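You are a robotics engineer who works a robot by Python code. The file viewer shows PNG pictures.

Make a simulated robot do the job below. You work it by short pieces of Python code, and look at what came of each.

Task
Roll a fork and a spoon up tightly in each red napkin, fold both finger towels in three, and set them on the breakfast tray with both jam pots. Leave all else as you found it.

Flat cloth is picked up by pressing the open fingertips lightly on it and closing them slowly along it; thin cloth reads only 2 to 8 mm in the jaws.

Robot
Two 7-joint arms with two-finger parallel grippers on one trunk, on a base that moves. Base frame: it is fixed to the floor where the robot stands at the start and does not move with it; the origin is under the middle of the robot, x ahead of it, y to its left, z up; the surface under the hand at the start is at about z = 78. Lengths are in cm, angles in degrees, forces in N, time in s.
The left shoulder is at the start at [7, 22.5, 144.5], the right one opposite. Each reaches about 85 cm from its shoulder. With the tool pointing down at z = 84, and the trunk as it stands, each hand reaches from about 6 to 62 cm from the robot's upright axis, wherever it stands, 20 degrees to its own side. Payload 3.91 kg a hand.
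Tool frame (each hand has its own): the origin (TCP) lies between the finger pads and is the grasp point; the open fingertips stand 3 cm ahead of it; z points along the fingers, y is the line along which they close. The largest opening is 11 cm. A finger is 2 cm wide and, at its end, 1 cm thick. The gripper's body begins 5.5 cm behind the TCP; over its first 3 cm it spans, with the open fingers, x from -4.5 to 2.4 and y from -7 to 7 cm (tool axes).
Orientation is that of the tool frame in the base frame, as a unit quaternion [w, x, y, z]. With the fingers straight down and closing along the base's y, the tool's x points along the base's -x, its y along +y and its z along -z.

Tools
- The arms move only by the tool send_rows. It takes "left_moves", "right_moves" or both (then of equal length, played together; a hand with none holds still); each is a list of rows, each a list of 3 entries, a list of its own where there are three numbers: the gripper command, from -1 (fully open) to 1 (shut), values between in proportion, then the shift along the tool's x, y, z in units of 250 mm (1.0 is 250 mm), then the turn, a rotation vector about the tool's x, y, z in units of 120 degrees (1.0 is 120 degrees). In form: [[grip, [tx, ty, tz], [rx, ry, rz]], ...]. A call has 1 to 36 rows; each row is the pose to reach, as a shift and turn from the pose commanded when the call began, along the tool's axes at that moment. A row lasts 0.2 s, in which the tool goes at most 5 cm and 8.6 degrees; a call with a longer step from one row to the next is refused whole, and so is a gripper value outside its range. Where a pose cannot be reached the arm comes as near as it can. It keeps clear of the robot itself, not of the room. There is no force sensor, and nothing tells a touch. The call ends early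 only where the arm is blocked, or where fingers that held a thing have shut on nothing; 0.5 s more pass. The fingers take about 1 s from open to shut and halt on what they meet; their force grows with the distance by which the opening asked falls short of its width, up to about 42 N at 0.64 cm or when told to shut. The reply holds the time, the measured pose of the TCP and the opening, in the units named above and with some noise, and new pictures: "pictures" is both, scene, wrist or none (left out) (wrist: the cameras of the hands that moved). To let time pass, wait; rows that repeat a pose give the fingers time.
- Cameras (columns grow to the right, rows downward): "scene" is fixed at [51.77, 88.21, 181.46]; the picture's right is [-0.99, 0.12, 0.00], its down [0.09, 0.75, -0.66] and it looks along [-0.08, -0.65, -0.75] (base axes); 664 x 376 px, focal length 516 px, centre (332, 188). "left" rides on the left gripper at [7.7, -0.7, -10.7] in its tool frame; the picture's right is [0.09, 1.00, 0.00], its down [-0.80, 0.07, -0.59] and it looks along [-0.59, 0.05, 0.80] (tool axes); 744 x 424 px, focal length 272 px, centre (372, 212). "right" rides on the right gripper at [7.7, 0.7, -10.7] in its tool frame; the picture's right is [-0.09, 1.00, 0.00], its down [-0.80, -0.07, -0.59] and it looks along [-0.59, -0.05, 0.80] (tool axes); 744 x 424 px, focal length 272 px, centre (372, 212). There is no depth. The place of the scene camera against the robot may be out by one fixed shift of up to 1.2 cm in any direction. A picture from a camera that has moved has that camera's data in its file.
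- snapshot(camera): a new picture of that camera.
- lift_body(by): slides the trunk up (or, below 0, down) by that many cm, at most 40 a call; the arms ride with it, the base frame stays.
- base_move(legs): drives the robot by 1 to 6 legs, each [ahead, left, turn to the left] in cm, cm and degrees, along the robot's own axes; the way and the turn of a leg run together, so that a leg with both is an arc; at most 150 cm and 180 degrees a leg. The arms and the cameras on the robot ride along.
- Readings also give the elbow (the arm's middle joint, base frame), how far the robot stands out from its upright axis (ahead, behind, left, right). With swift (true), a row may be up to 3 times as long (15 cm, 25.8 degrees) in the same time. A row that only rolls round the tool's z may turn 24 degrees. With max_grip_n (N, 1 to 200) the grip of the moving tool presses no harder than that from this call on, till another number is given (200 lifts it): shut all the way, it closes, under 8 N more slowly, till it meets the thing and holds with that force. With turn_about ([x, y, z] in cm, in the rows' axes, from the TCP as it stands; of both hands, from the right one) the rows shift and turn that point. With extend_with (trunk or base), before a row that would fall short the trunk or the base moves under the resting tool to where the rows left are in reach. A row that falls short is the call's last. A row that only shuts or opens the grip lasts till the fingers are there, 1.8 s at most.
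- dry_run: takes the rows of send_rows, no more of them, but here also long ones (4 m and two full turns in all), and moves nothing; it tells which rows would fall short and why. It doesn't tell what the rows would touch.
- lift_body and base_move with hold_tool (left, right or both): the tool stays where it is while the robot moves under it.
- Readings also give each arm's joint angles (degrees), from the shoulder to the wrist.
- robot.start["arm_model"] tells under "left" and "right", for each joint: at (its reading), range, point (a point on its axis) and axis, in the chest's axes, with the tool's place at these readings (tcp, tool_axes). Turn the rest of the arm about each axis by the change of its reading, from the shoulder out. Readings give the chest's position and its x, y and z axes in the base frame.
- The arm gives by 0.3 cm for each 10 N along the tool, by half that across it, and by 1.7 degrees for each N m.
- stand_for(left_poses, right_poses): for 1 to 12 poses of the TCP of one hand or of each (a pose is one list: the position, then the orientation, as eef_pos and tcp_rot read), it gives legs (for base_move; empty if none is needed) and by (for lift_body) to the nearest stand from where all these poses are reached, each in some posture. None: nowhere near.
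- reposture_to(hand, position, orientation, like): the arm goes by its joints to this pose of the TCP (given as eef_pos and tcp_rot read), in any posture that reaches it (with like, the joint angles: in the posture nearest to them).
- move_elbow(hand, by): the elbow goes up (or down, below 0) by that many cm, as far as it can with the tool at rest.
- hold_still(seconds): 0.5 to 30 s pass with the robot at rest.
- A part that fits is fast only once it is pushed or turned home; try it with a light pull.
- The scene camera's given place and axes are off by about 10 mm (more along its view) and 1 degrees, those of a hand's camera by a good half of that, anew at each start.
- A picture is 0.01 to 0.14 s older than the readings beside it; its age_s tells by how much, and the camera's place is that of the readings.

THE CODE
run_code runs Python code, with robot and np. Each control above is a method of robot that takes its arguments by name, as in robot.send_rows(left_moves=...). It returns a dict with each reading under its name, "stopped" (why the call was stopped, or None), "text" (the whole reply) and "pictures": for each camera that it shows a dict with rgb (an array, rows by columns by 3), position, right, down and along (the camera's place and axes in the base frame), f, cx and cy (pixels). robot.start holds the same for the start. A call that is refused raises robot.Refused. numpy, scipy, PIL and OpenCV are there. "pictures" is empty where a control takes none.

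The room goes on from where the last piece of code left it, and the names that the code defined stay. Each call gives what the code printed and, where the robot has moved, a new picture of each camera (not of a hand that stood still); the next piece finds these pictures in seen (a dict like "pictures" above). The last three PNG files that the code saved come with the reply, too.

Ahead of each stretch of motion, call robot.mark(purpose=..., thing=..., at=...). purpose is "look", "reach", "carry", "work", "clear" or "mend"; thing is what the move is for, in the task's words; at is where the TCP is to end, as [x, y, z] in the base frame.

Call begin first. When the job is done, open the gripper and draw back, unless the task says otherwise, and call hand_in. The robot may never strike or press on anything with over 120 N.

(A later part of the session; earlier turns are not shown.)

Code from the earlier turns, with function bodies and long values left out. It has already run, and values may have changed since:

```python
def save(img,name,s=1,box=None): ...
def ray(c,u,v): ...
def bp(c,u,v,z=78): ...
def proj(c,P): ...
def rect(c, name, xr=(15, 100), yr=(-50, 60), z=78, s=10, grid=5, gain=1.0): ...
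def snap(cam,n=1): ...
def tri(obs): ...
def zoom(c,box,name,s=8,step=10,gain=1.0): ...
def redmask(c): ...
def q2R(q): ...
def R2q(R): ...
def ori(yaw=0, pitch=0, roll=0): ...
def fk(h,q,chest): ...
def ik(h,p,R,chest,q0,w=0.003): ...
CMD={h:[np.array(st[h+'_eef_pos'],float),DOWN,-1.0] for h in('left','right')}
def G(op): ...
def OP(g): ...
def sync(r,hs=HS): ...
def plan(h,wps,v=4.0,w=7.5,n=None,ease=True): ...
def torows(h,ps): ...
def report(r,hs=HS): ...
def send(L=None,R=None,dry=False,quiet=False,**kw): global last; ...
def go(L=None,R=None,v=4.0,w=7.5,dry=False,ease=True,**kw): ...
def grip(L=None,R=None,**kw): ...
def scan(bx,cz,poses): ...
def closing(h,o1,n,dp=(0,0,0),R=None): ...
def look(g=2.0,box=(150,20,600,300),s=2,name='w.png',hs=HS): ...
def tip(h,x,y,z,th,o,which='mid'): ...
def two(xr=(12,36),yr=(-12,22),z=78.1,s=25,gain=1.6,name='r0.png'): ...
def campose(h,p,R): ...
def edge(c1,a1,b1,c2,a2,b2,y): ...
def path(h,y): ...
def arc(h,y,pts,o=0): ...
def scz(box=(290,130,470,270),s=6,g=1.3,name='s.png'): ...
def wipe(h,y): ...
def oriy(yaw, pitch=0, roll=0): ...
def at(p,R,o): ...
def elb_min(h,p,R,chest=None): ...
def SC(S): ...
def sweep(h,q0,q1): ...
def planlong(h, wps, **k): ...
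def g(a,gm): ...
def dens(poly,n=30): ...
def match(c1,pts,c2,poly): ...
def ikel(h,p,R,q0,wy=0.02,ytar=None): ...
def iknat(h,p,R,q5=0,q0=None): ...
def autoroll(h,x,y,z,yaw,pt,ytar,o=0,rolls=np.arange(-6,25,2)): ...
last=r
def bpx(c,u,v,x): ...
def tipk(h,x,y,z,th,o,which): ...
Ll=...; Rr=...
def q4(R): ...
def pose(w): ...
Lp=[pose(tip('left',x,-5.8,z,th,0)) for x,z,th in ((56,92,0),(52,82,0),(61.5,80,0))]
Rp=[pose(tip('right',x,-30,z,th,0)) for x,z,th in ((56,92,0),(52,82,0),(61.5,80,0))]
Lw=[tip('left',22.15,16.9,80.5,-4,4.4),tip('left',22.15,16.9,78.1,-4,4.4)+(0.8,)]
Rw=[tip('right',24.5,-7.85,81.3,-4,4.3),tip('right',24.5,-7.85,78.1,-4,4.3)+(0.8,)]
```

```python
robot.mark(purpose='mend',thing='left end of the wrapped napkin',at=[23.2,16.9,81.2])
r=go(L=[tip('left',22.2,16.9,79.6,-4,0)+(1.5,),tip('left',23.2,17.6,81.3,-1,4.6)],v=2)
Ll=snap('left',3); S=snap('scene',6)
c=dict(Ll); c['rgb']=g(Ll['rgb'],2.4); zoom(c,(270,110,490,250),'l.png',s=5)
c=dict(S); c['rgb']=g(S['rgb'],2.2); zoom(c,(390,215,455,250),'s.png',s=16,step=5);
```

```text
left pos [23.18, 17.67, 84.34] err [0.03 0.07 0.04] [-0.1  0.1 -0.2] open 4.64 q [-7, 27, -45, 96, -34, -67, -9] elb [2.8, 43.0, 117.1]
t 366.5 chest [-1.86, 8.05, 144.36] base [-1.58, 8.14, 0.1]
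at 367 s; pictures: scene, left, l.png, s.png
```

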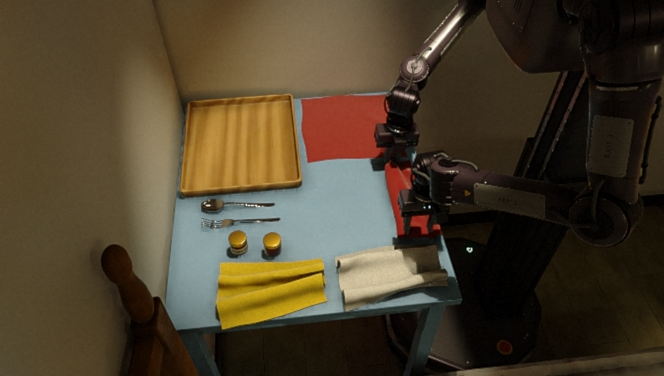

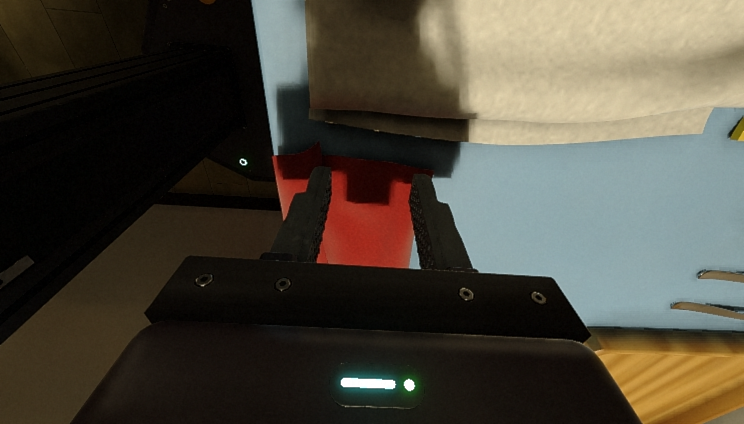

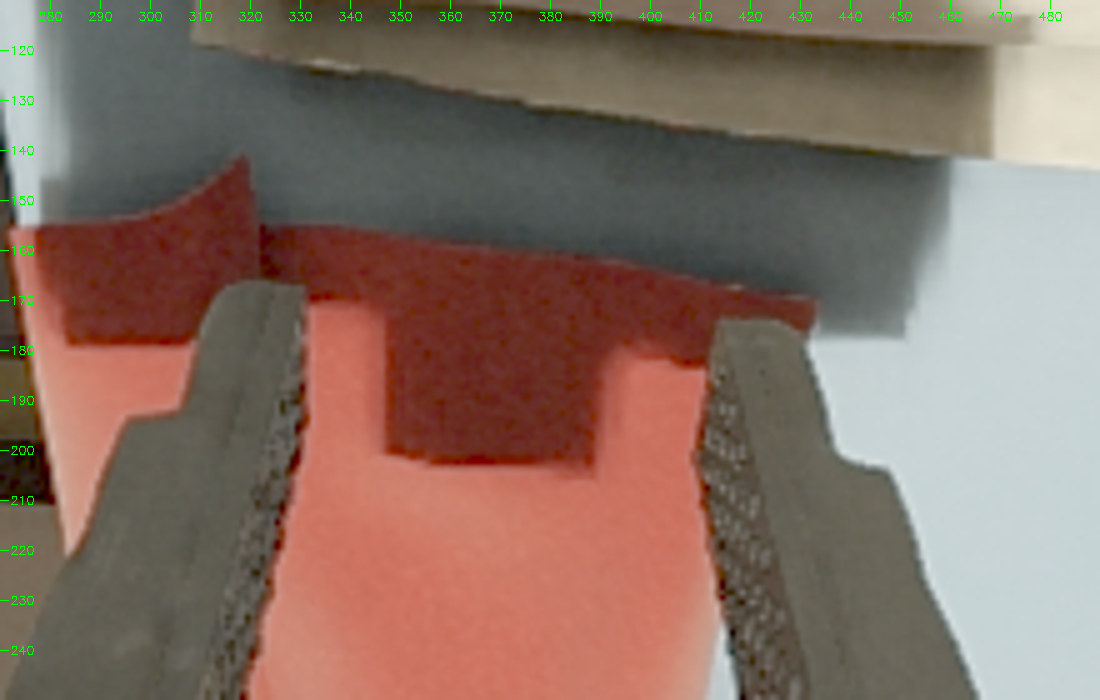

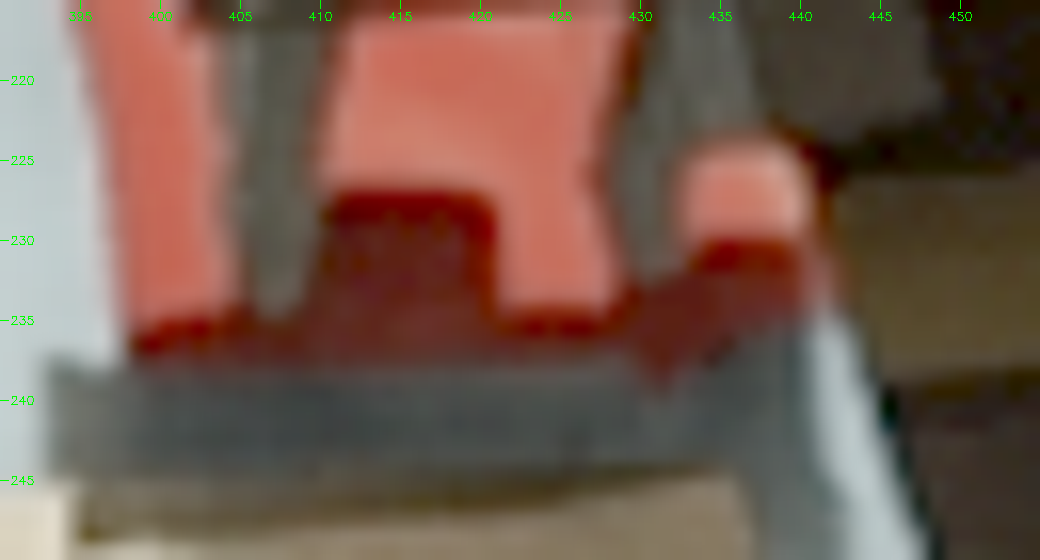

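```python
print(np.round(bp(Ll,322,160,79.2),1),np.round(bp(Ll,433,172,79),1))
r=go(L=[tip('left',23.45,15.9,79.8,0,4.3),tip('left',23.45,15.9,78.1,0,4.3)+(0.8,)],v=2)
look(2.2,(240,60,540,280),3,'l.png',hs=('left',))
r=grip(L=0,max_grip_n=20)
look(2.2,(240,60,540,280),3,hs=('left',)); scz((350,140,470,260),8,1.6);
```

```text
[20.  17.7 79.2] [27.2 17.3 79. ]
left pos [23.53, 15.96, 81.24] err [0.08 0.06 0.14] [ 0.  -0.2 -0.2] open 4.34 q [-3, 24, -50, 88, -29, -64, -10] elb [4.7, 41.3, 116.3]
t 369.9 chest [-1.89, 8.05, 144.37] base [-1.58, 8.14, 0.1]
left pos [23.62, 15.93, 81.28] err [0.17 0.03 0.18] [-0.2  0.1 -0. ] open 0.2 q [-3, 24, -50, 88, -30, -64, -10] elb [4.6, 41.2, 116.2]
t 373.1 chest [-1.86, 8.04, 144.36] base [-1.58, 8.14, 0.1]
at 373 s; pictures: scene, left, l.png, w.png, s.png
```

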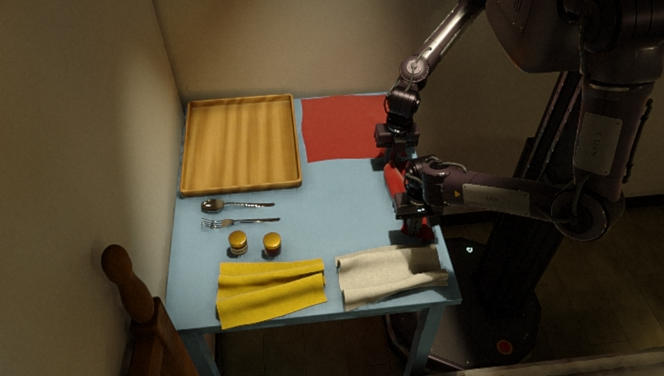

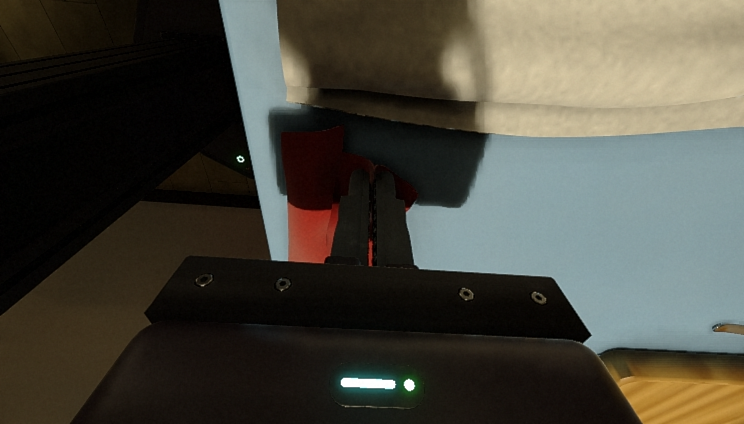

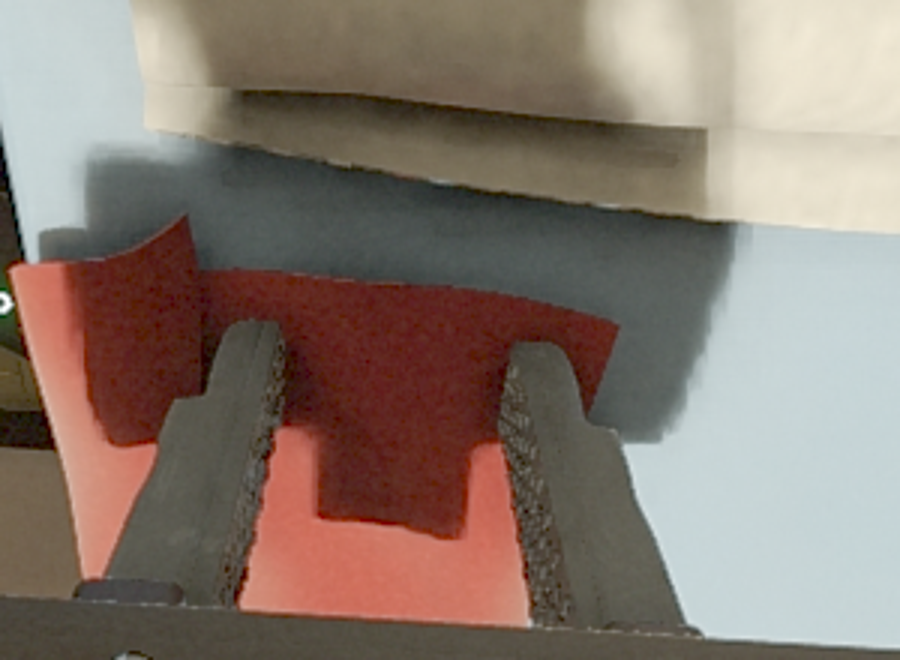

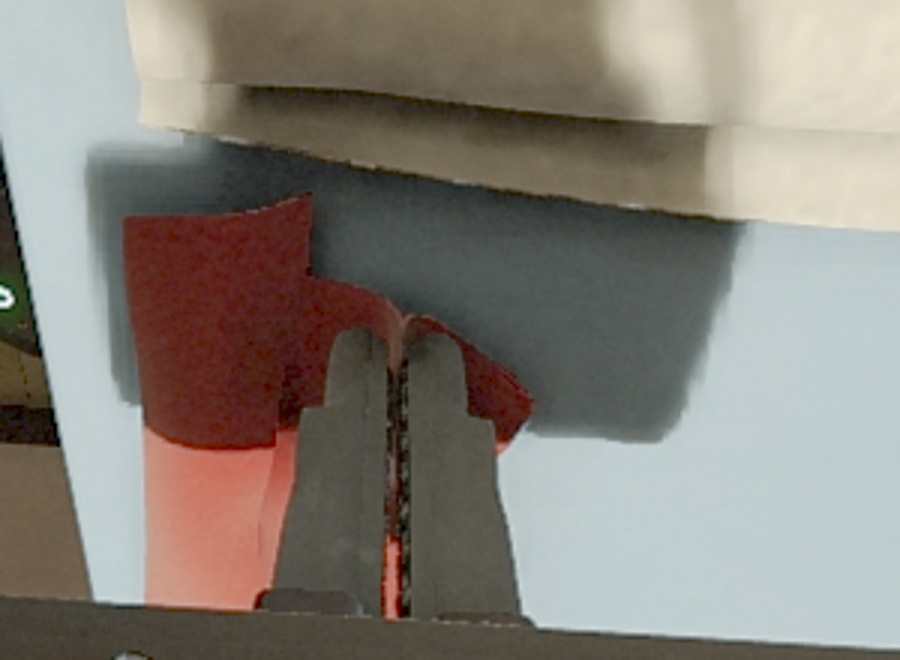

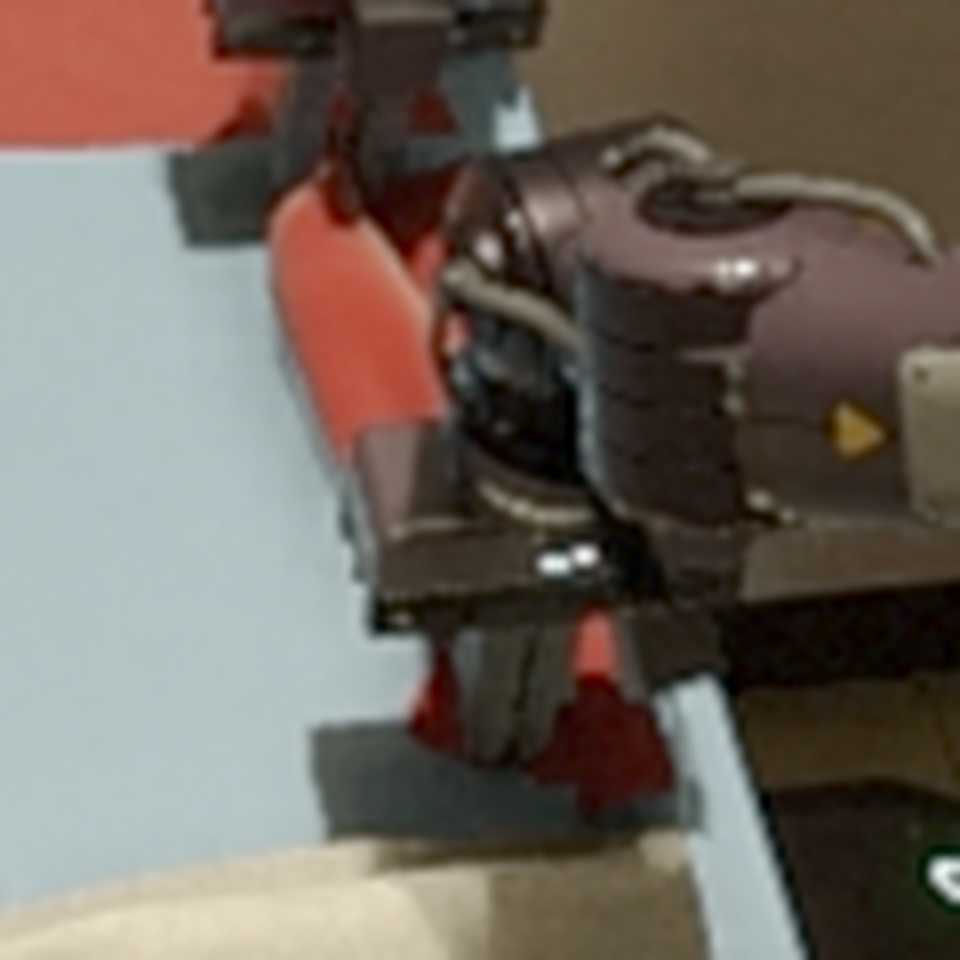

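```python
def camat(h,p,R):
    c=dict(snap(h)); R0=CMD[h][1]; p0=np.array(last[h+'_eef_pos']); R0=q2R(last[h+'_tcp_rot'])
    T=R*R0.inv()
    c['position']=np.array(p)+T.apply(np.array(c['position'])-p0)
    for k in ('right','down','along'): c[k]=T.apply(np.array(c[k]))
    return c
c351=camat('left',[17.53,8.71,82.64],ori(-90,-32))
for z in (78.4,78.8,79.2): print('rear fold end t351',np.round(bp(c351,401,17,z),1),np.round(bp(c351,426,13,z),1))
c334=camat('left',[26.59,12.3,82.93],ori(-90,27))
print('t334 rear fold',np.round(bp(c334,326,65,78.6),1),'bottom edge',np.round(bp(c334,390,62,78.1),1),np.round(bp(c334,450,69,78.1),1),'A corner',np.round(bp(c334,390,100,79.8),1))
Ll=snap('left',4); S=snap('scene',8)
c=dict(Ll); c['rgb']=g(Ll['rgb'],2.6); zoom(c,(320,130,440,230),'l.png',s=9)
c=dict(S); c['rgb']=g(S['rgb'],2.4); zoom(c,(390,210,445,250),'s.png',s=18,step=5);
```

```text
rear fold end t351 [21.  16.4 78.4] [22.5 16.7 78.4]
rear fold end t351 [20.7 16.4 78.8] [22.1 16.7 78.8]
rear fold end t351 [20.4 16.4 79.2] [21.8 16.7 79.2]
t334 rear fold [20.9 17.5 78.6] bottom edge [24.5 18.1 78.1] [27.7 18.2 78.1] A corner [25.5 16.7 79.8]
at 373 s; pictures: l.png, s.png
```

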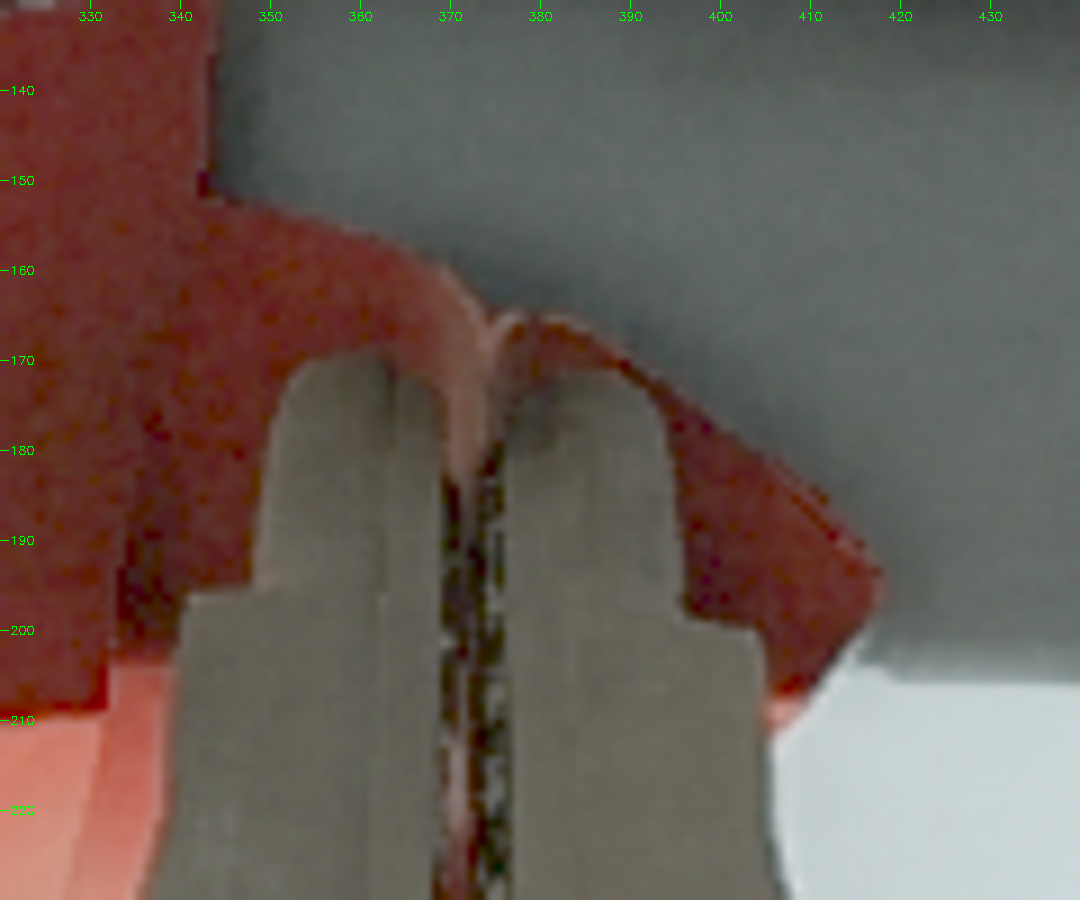

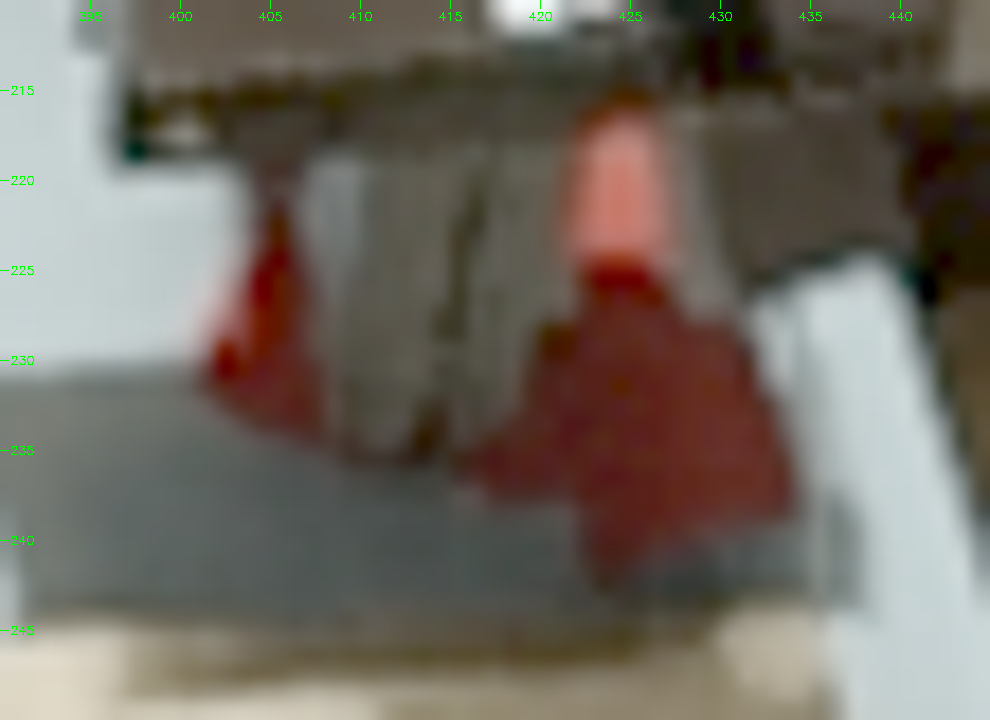

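```python
robot.mark(purpose='work',thing='wrapped napkin',at=[23.6,15.9,84.2])
r=go(L=[tip('left',23.7,16.0,81.3,0,0)+(0.8,)],R=[tip('right',24.5,-7.9,80.2,-2,0)+(0.8,)])
Ll=snap('left',4); S=snap('scene',8)
look(2.4,(260,90,500,270),4)
c=dict(S); c['rgb']=g(S['rgb'],2.4); zoom(c,(380,190,445,250),'s.png',s=15,step=5);
```

```text
left pos [23.75, 16.03, 84.32] err [0.05 0.03 0.02] [ 0.2  0.1 -0. ] open 0.22 q [-6, 24, -45, 94, -35, -69, -9] elb [3.3, 41.3, 116.3]
right pos [24.48, -8.0, 83.11] err [ 0.08 -0.1  -0.09] [ 0.2 -0.   0. ] open 1.24 q [-18, 27, -30, 97, -27, -63, -27] elb [-1.5, -27.3, 118.0]
t 374.6 chest [-1.79, 8.02, 144.36] base [-1.58, 8.14, 0.1]
at 375 s; pictures: scene, right, left, w.png, s.png
```

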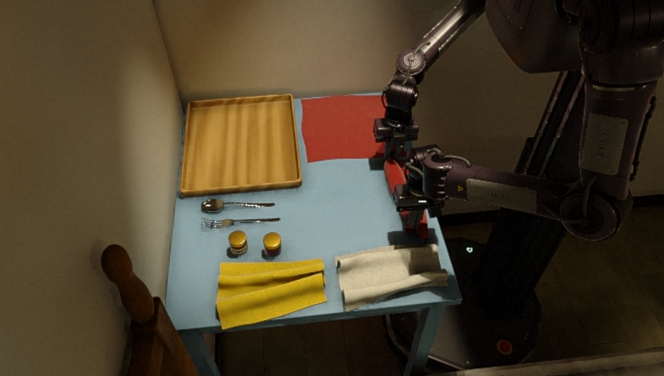

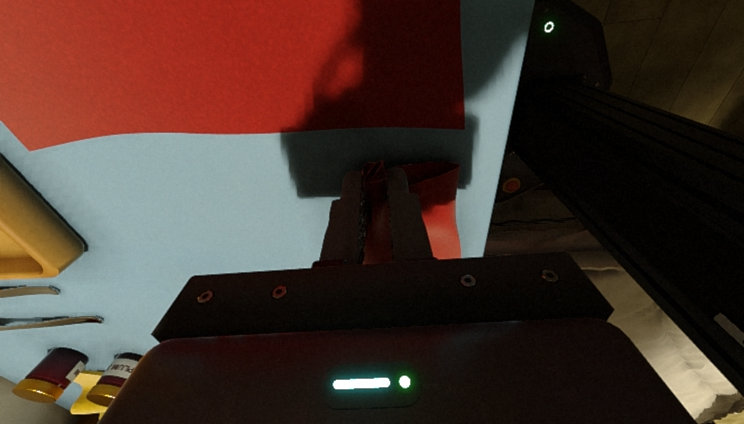

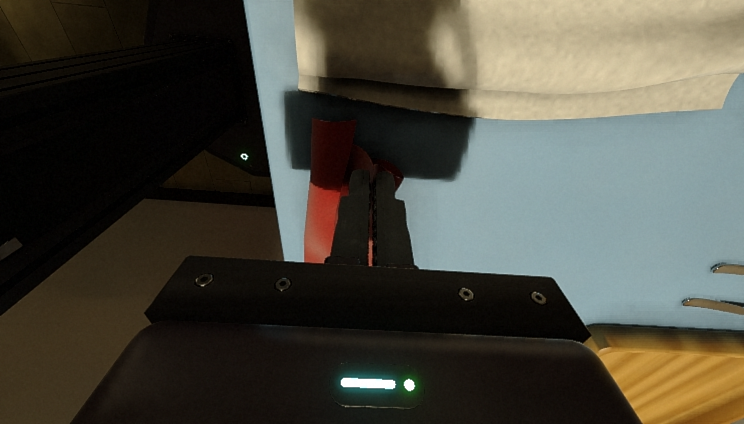

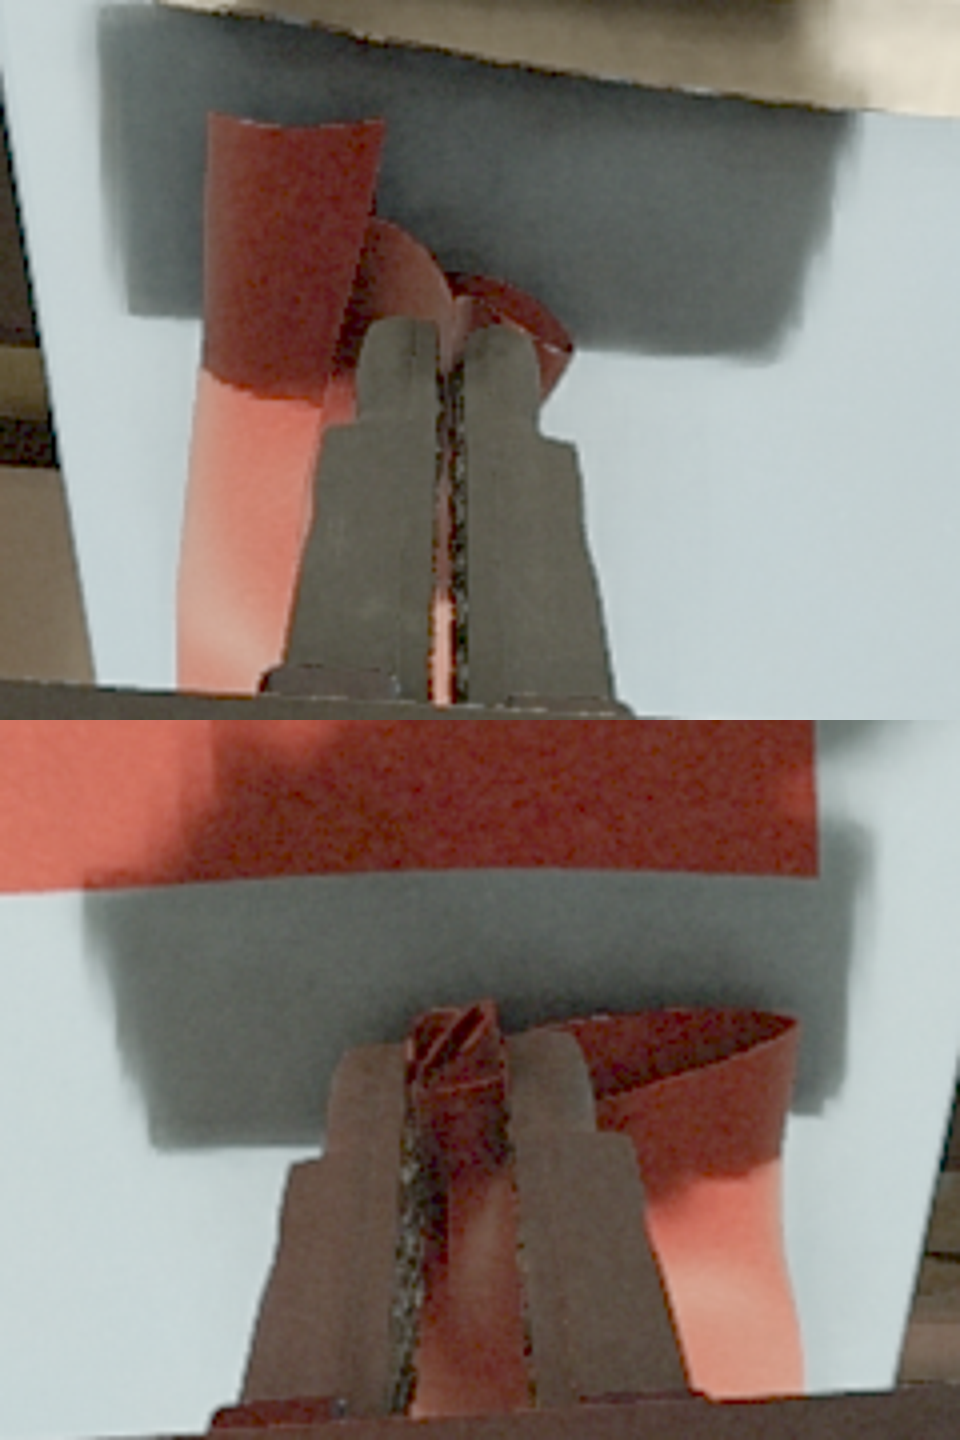

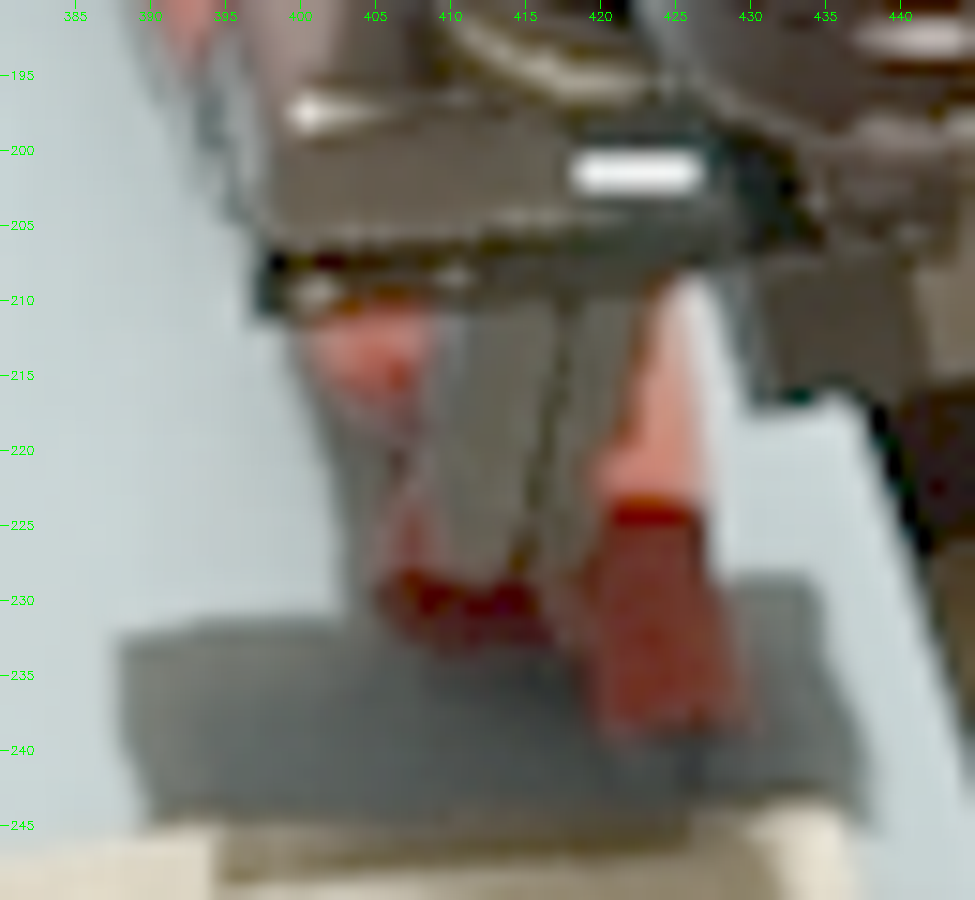

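```python
robot.mark(purpose='mend',thing='left end of the wrapped napkin',at=[23.2,15.9,81.2])
r=go(L=[tip('left',23.3,15.9,78.2,0,0)+(1.0,)],R=[tip('right',24.5,-7.85,78.4,-3,0)+(1.0,)],quiet=True)
r=grip(L=4.5,quiet=True)
r=go(L=[tip('left',23.1,16.3,81,0,6.8)],v=2)
Ll=snap('left',4); S=snap('scene',8)
c=dict(Ll); c['rgb']=g(Ll['rgb'],2.4); zoom(c,(260,110,490,260),'l.png',s=5)
c=dict(S); c['rgb']=g(S['rgb'],2.4); zoom(c,(385,205,450,250),'s.png',s=15,step=5);
```

```text
left pos [23.16, 16.34, 84.04] err [0.06 0.04 0.04] [ 0.  -0.3 -0. ] open 6.79 q [-6, 25, -46, 94, -33, -68, -8] elb [3.2, 42.0, 116.6]
t 378.0 chest [-1.81, 8.02, 144.36] base [-1.58, 8.14, 0.1]
at 378 s; pictures: scene, right, left, l.png, s.png
```

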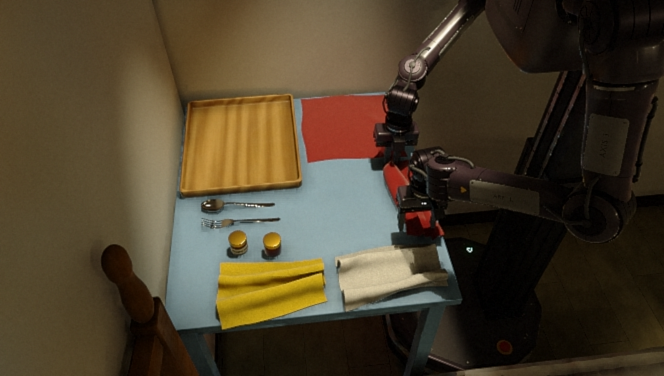

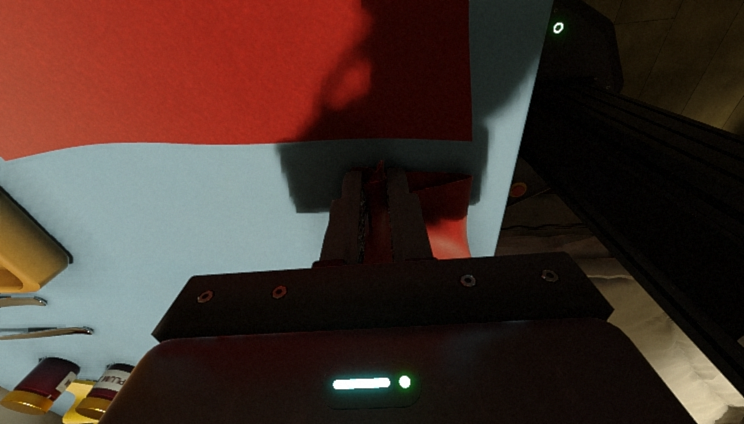

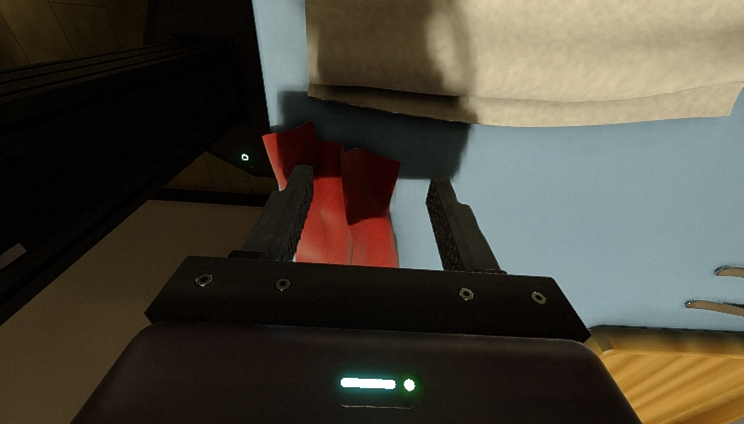

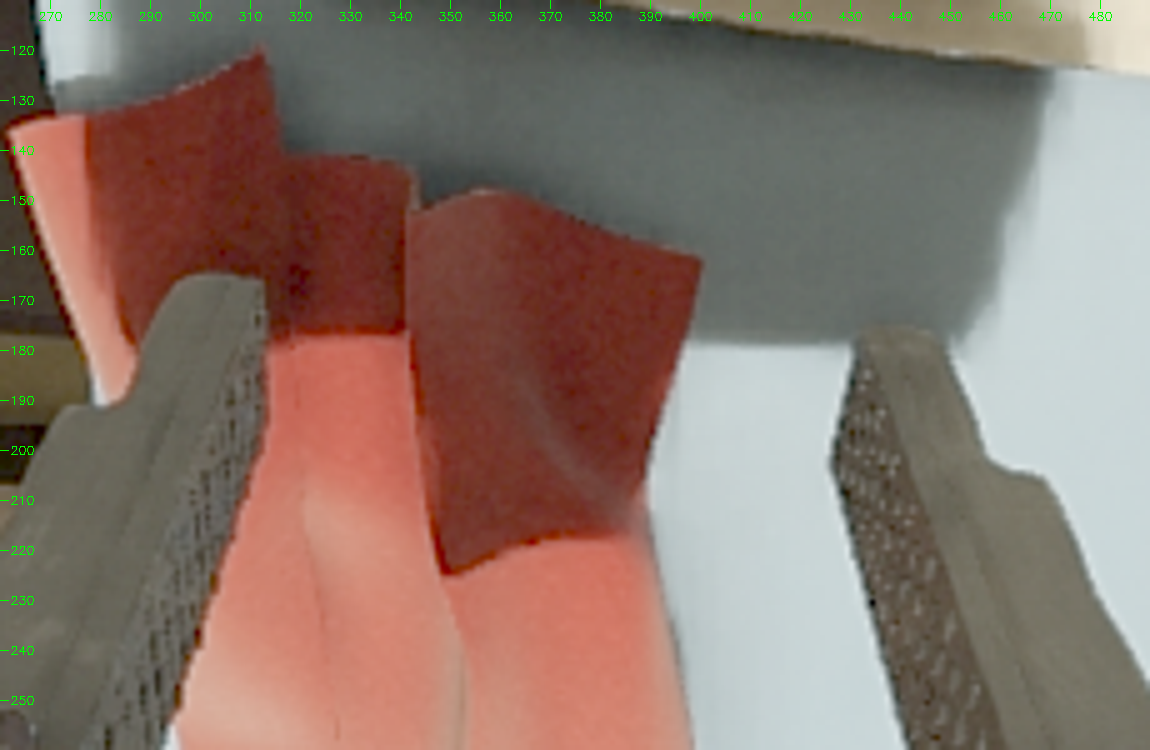

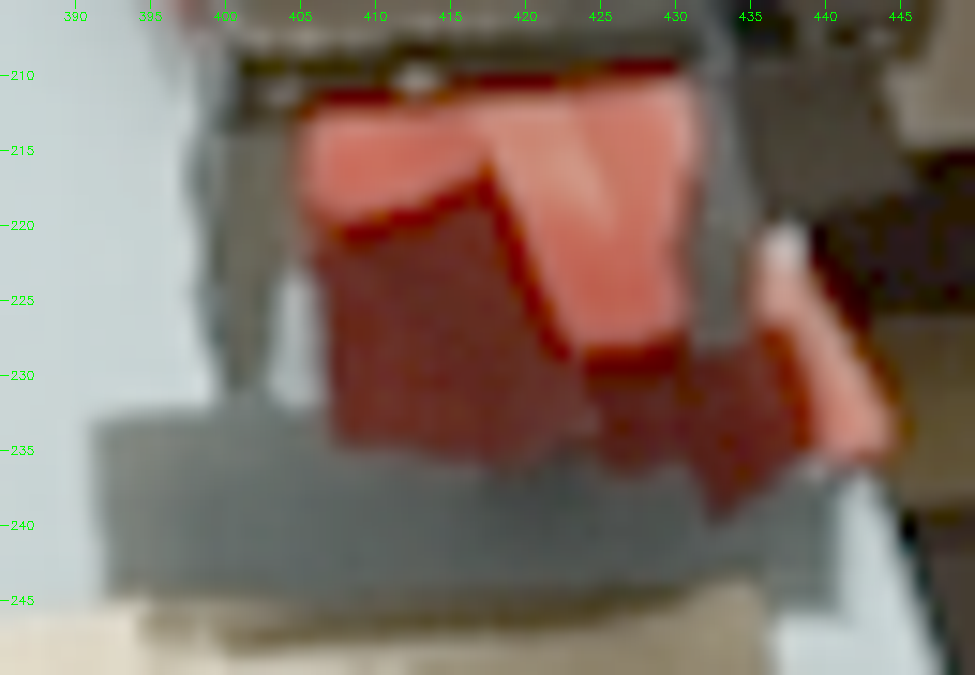

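```python
print(np.round(bp(Ll,316,145,79.0),1),np.round(bp(Ll,400,162,78.7),1),np.round(bp(Ll,342,152,79.6),1))
r=go(L=[tip('left',22.3,15.8,80.2,1.2,6.2),tip('left',22.3,15.8,77.92,1.2,6.2)+(0.8,)],v=2)
look(2.2,(240,60,540,280),3,'l.png',hs=('left',))
r=grip(L=0,max_grip_n=20)
look(2.2,(240,60,540,280),3,hs=('left',)); scz((350,140,470,260),8,1.6);
```

```text
[19.6 17.4 79. ] [24.9 16.5 78.7] [21.3 17.3 79.6]
left pos [22.4, 15.82, 81.17] err [0.04 0.02 0.25] [-0.1  0.7 -0.3] open 6.12 q [-4, 23, -49, 88, -32, -65, -10] elb [4.1, 40.9, 116.2]
t 380.1 chest [-1.88, 8.02, 144.36] base [-1.58, 8.14, 0.1]
left pos [22.43, 15.78, 81.23] err [ 0.07 -0.02  0.31] [-0.  -0.1 -0.2] open 0.32 q [-4, 24, -50, 88, -30, -64, -10] elb [4.2, 41.1, 116.2]
t 383.6 chest [-1.87, 8.03, 144.37] base [-1.58, 8.14, 0.1]
at 384 s; pictures: scene, left, l.png, w.png, s.png
```

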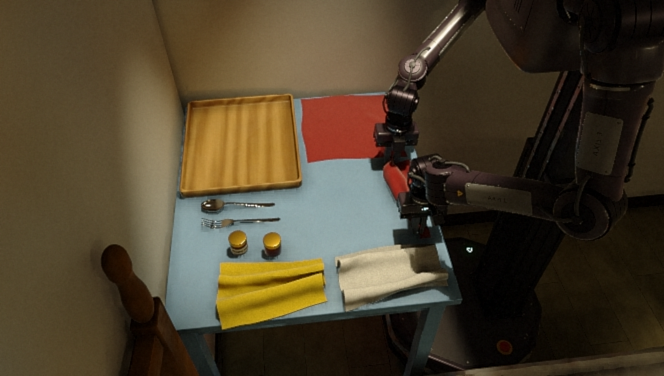

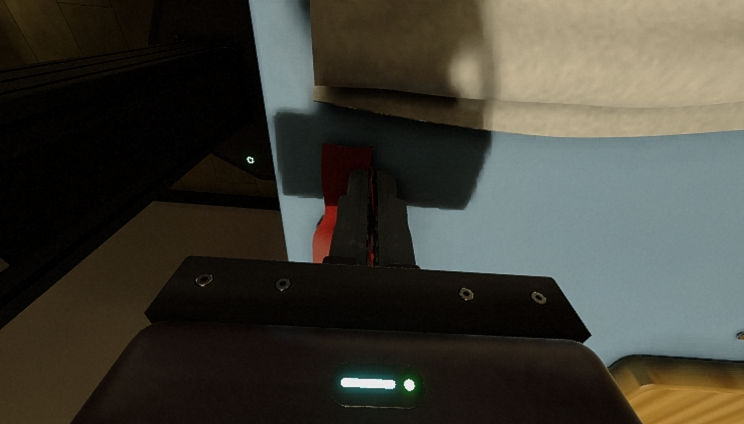

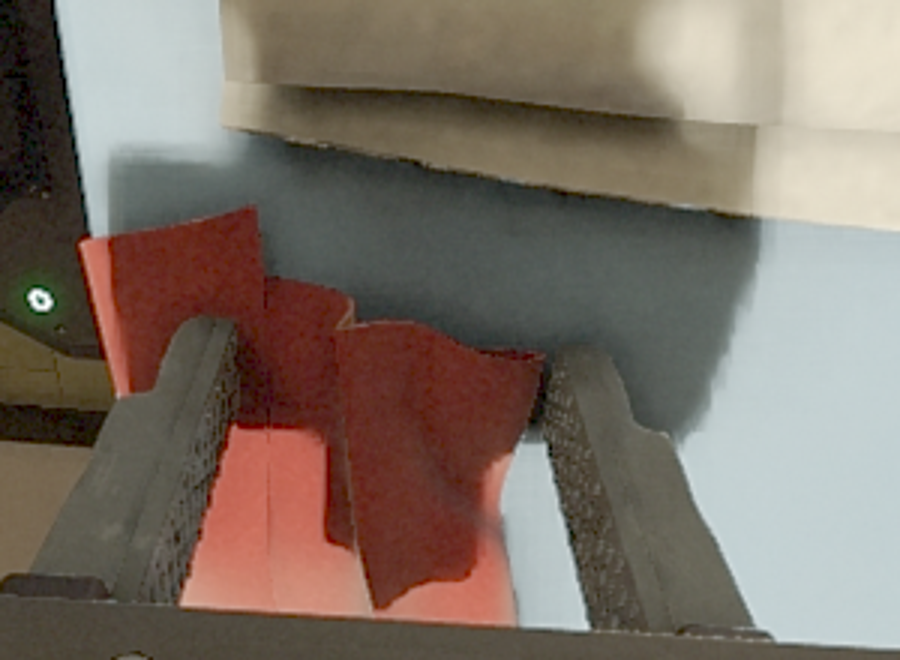

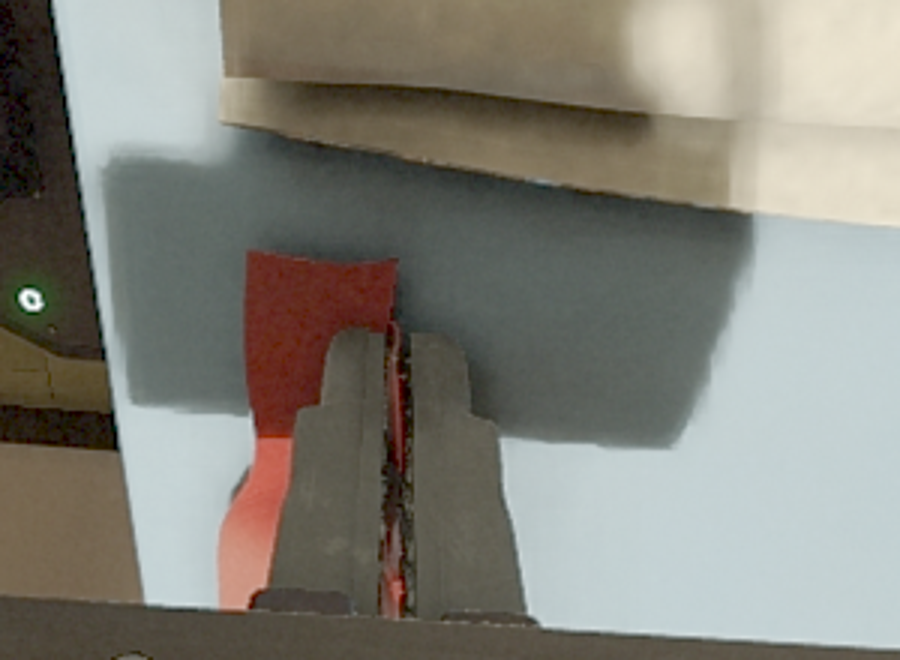

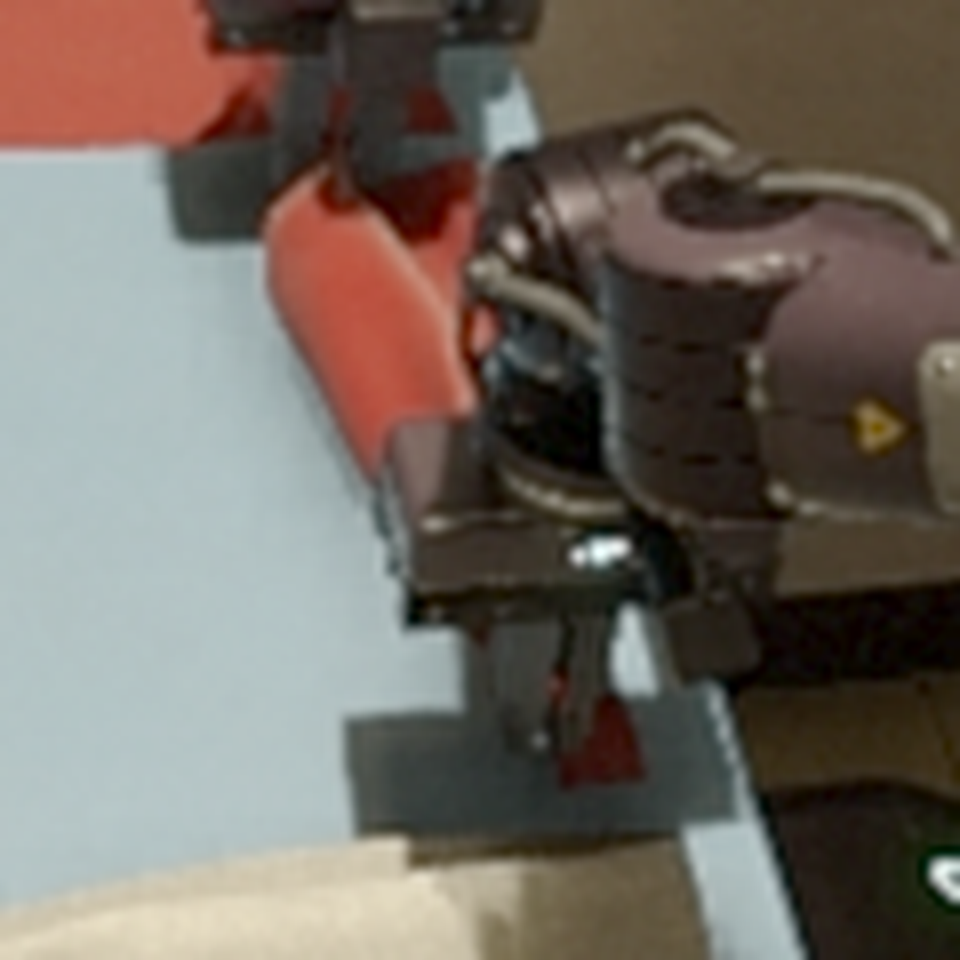

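```python
robot.mark(purpose='carry',thing='wrapped napkin with fork and spoon',at=[32,15.8,91])
Lw=[tip('left',23.0,15.8,81.5,1,0)+(1.0,),tip('left',26,15.8,85.5,0,0)+(1.5,),tip('left',32,15.8,88,0,0)+(2.0,)]
Rw=[tip('right',25,-7.85,81.5,-2,0)+(1.0,),tip('right',27,-7.9,85.5,0,0)+(1.5,),tip('right',32,-7.95,88,0,0)+(2.0,)]
print([round(elb_min('right',w[0],w[1]),1) for w in Rw])
r=go(L=Lw,R=Rw)
look(2.2,(240,60,540,280),3); scz((340,110,450,250),8,1.6);
```

```text
[np.float64(-34.1), np.float64(-35.2), np.float64(-34.9)]
left pos [32.03, 15.85, 91.0] err [ 0.03  0.05 -0.  ] [-0.1 -0.1 -0.3] open 0.32 q [-6, 8, -22, 95, -54, -84, -14] elb [3.8, 33.8, 114.5]
right pos [32.06, -8.04, 90.89] err [ 0.06 -0.09 -0.11] [ 0.1 -0.2  0.2] open 1.24 q [-14, 8, -6, 100, -52, -83, -30] elb [0.0, -18.2, 115.0]
t 386.5 chest [-1.69, 8.02, 144.36] base [-1.58, 8.14, 0.1]
at 387 s; pictures: scene, right, left, w.png, s.png
```

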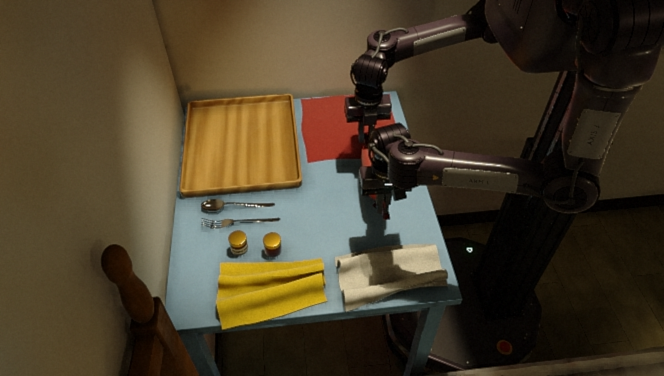

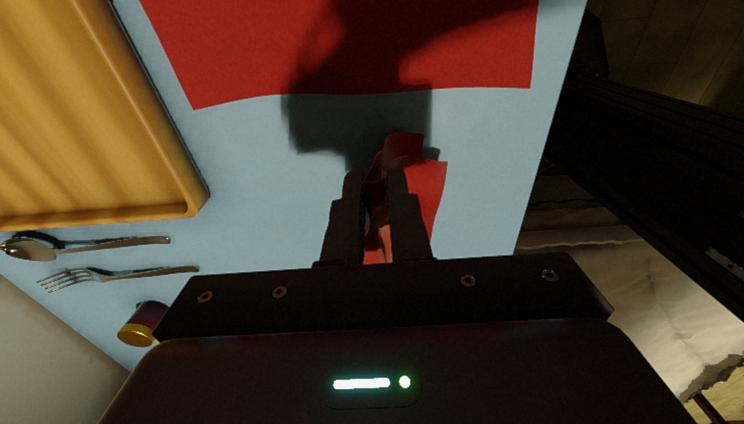

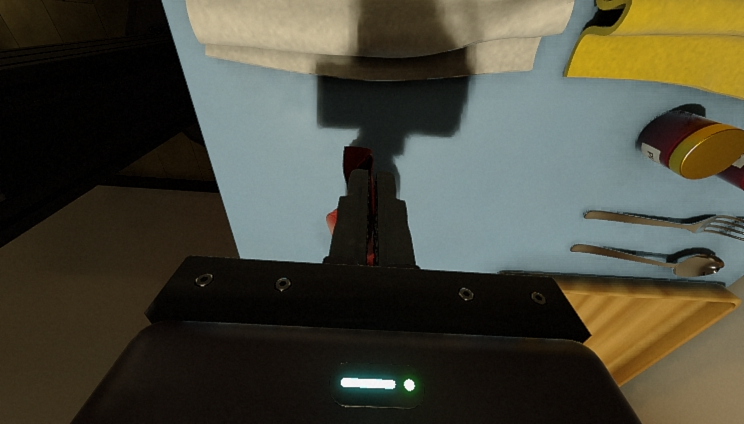

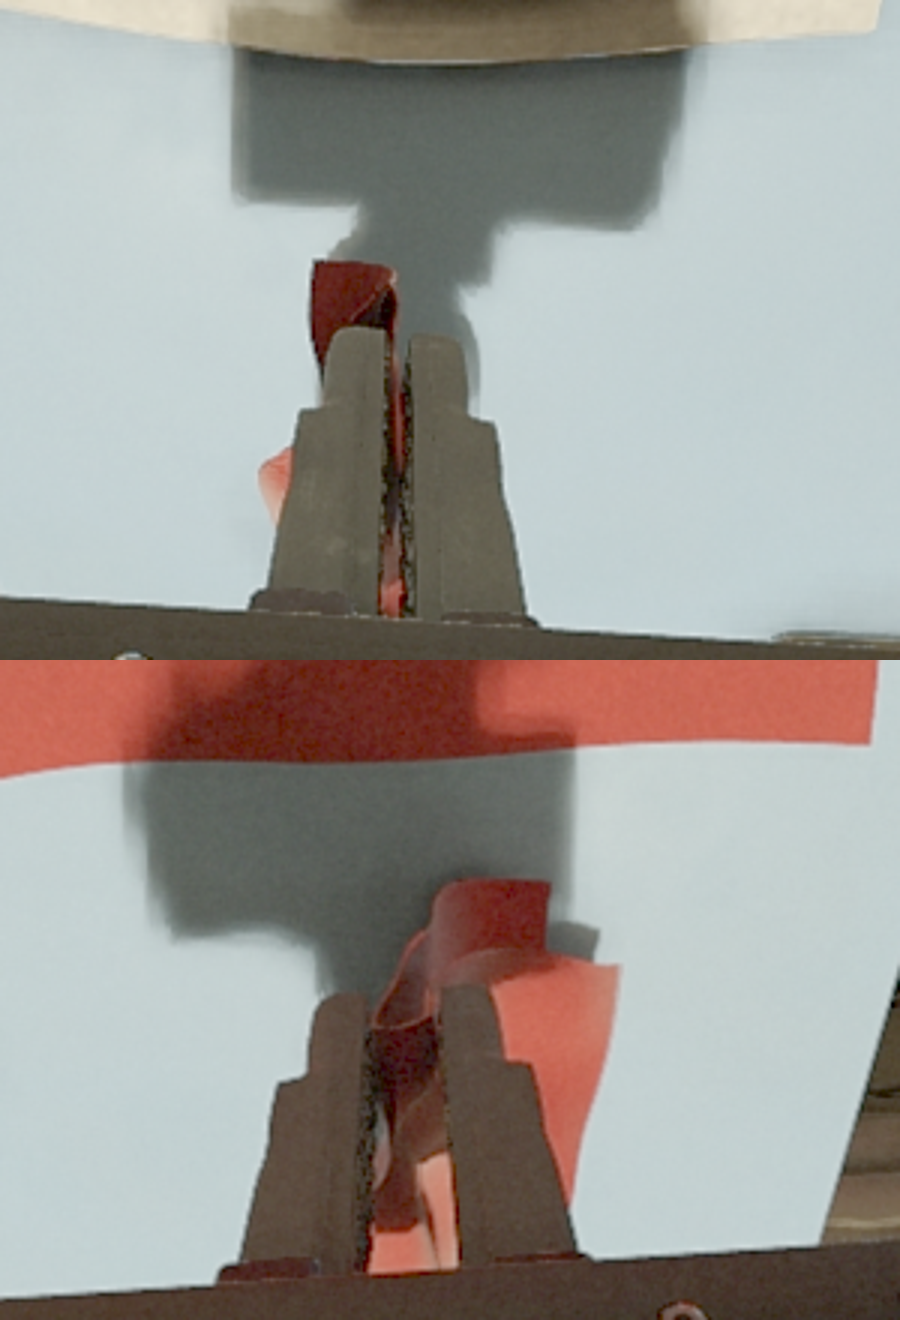

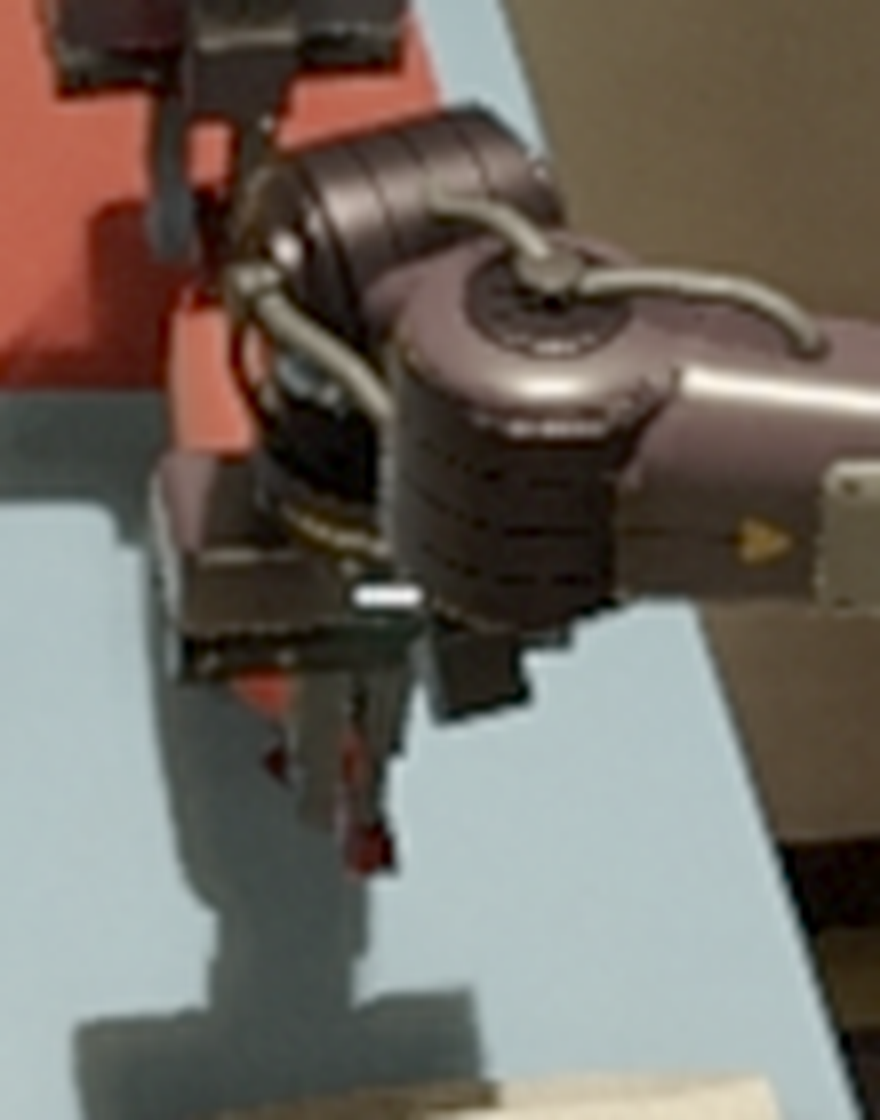

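```python
Rr=snap('right',5); Ll=snap('left',5); S=snap('scene',8)
c=dict(Rr); c['rgb']=g(Rr['rgb'],2.4); zoom(c,(335,115,465,275),'r.png',s=7)
c=dict(Ll); c['rgb']=g(Ll['rgb'],2.4); zoom(c,(305,120,425,275),'l.png',s=7)
c=dict(S); c['rgb']=g(S['rgb'],2.2); zoom(c,(345,120,415,235),'s.png',s=10);
```

```text
at 387 s; pictures: r.png, l.png, s.png
```

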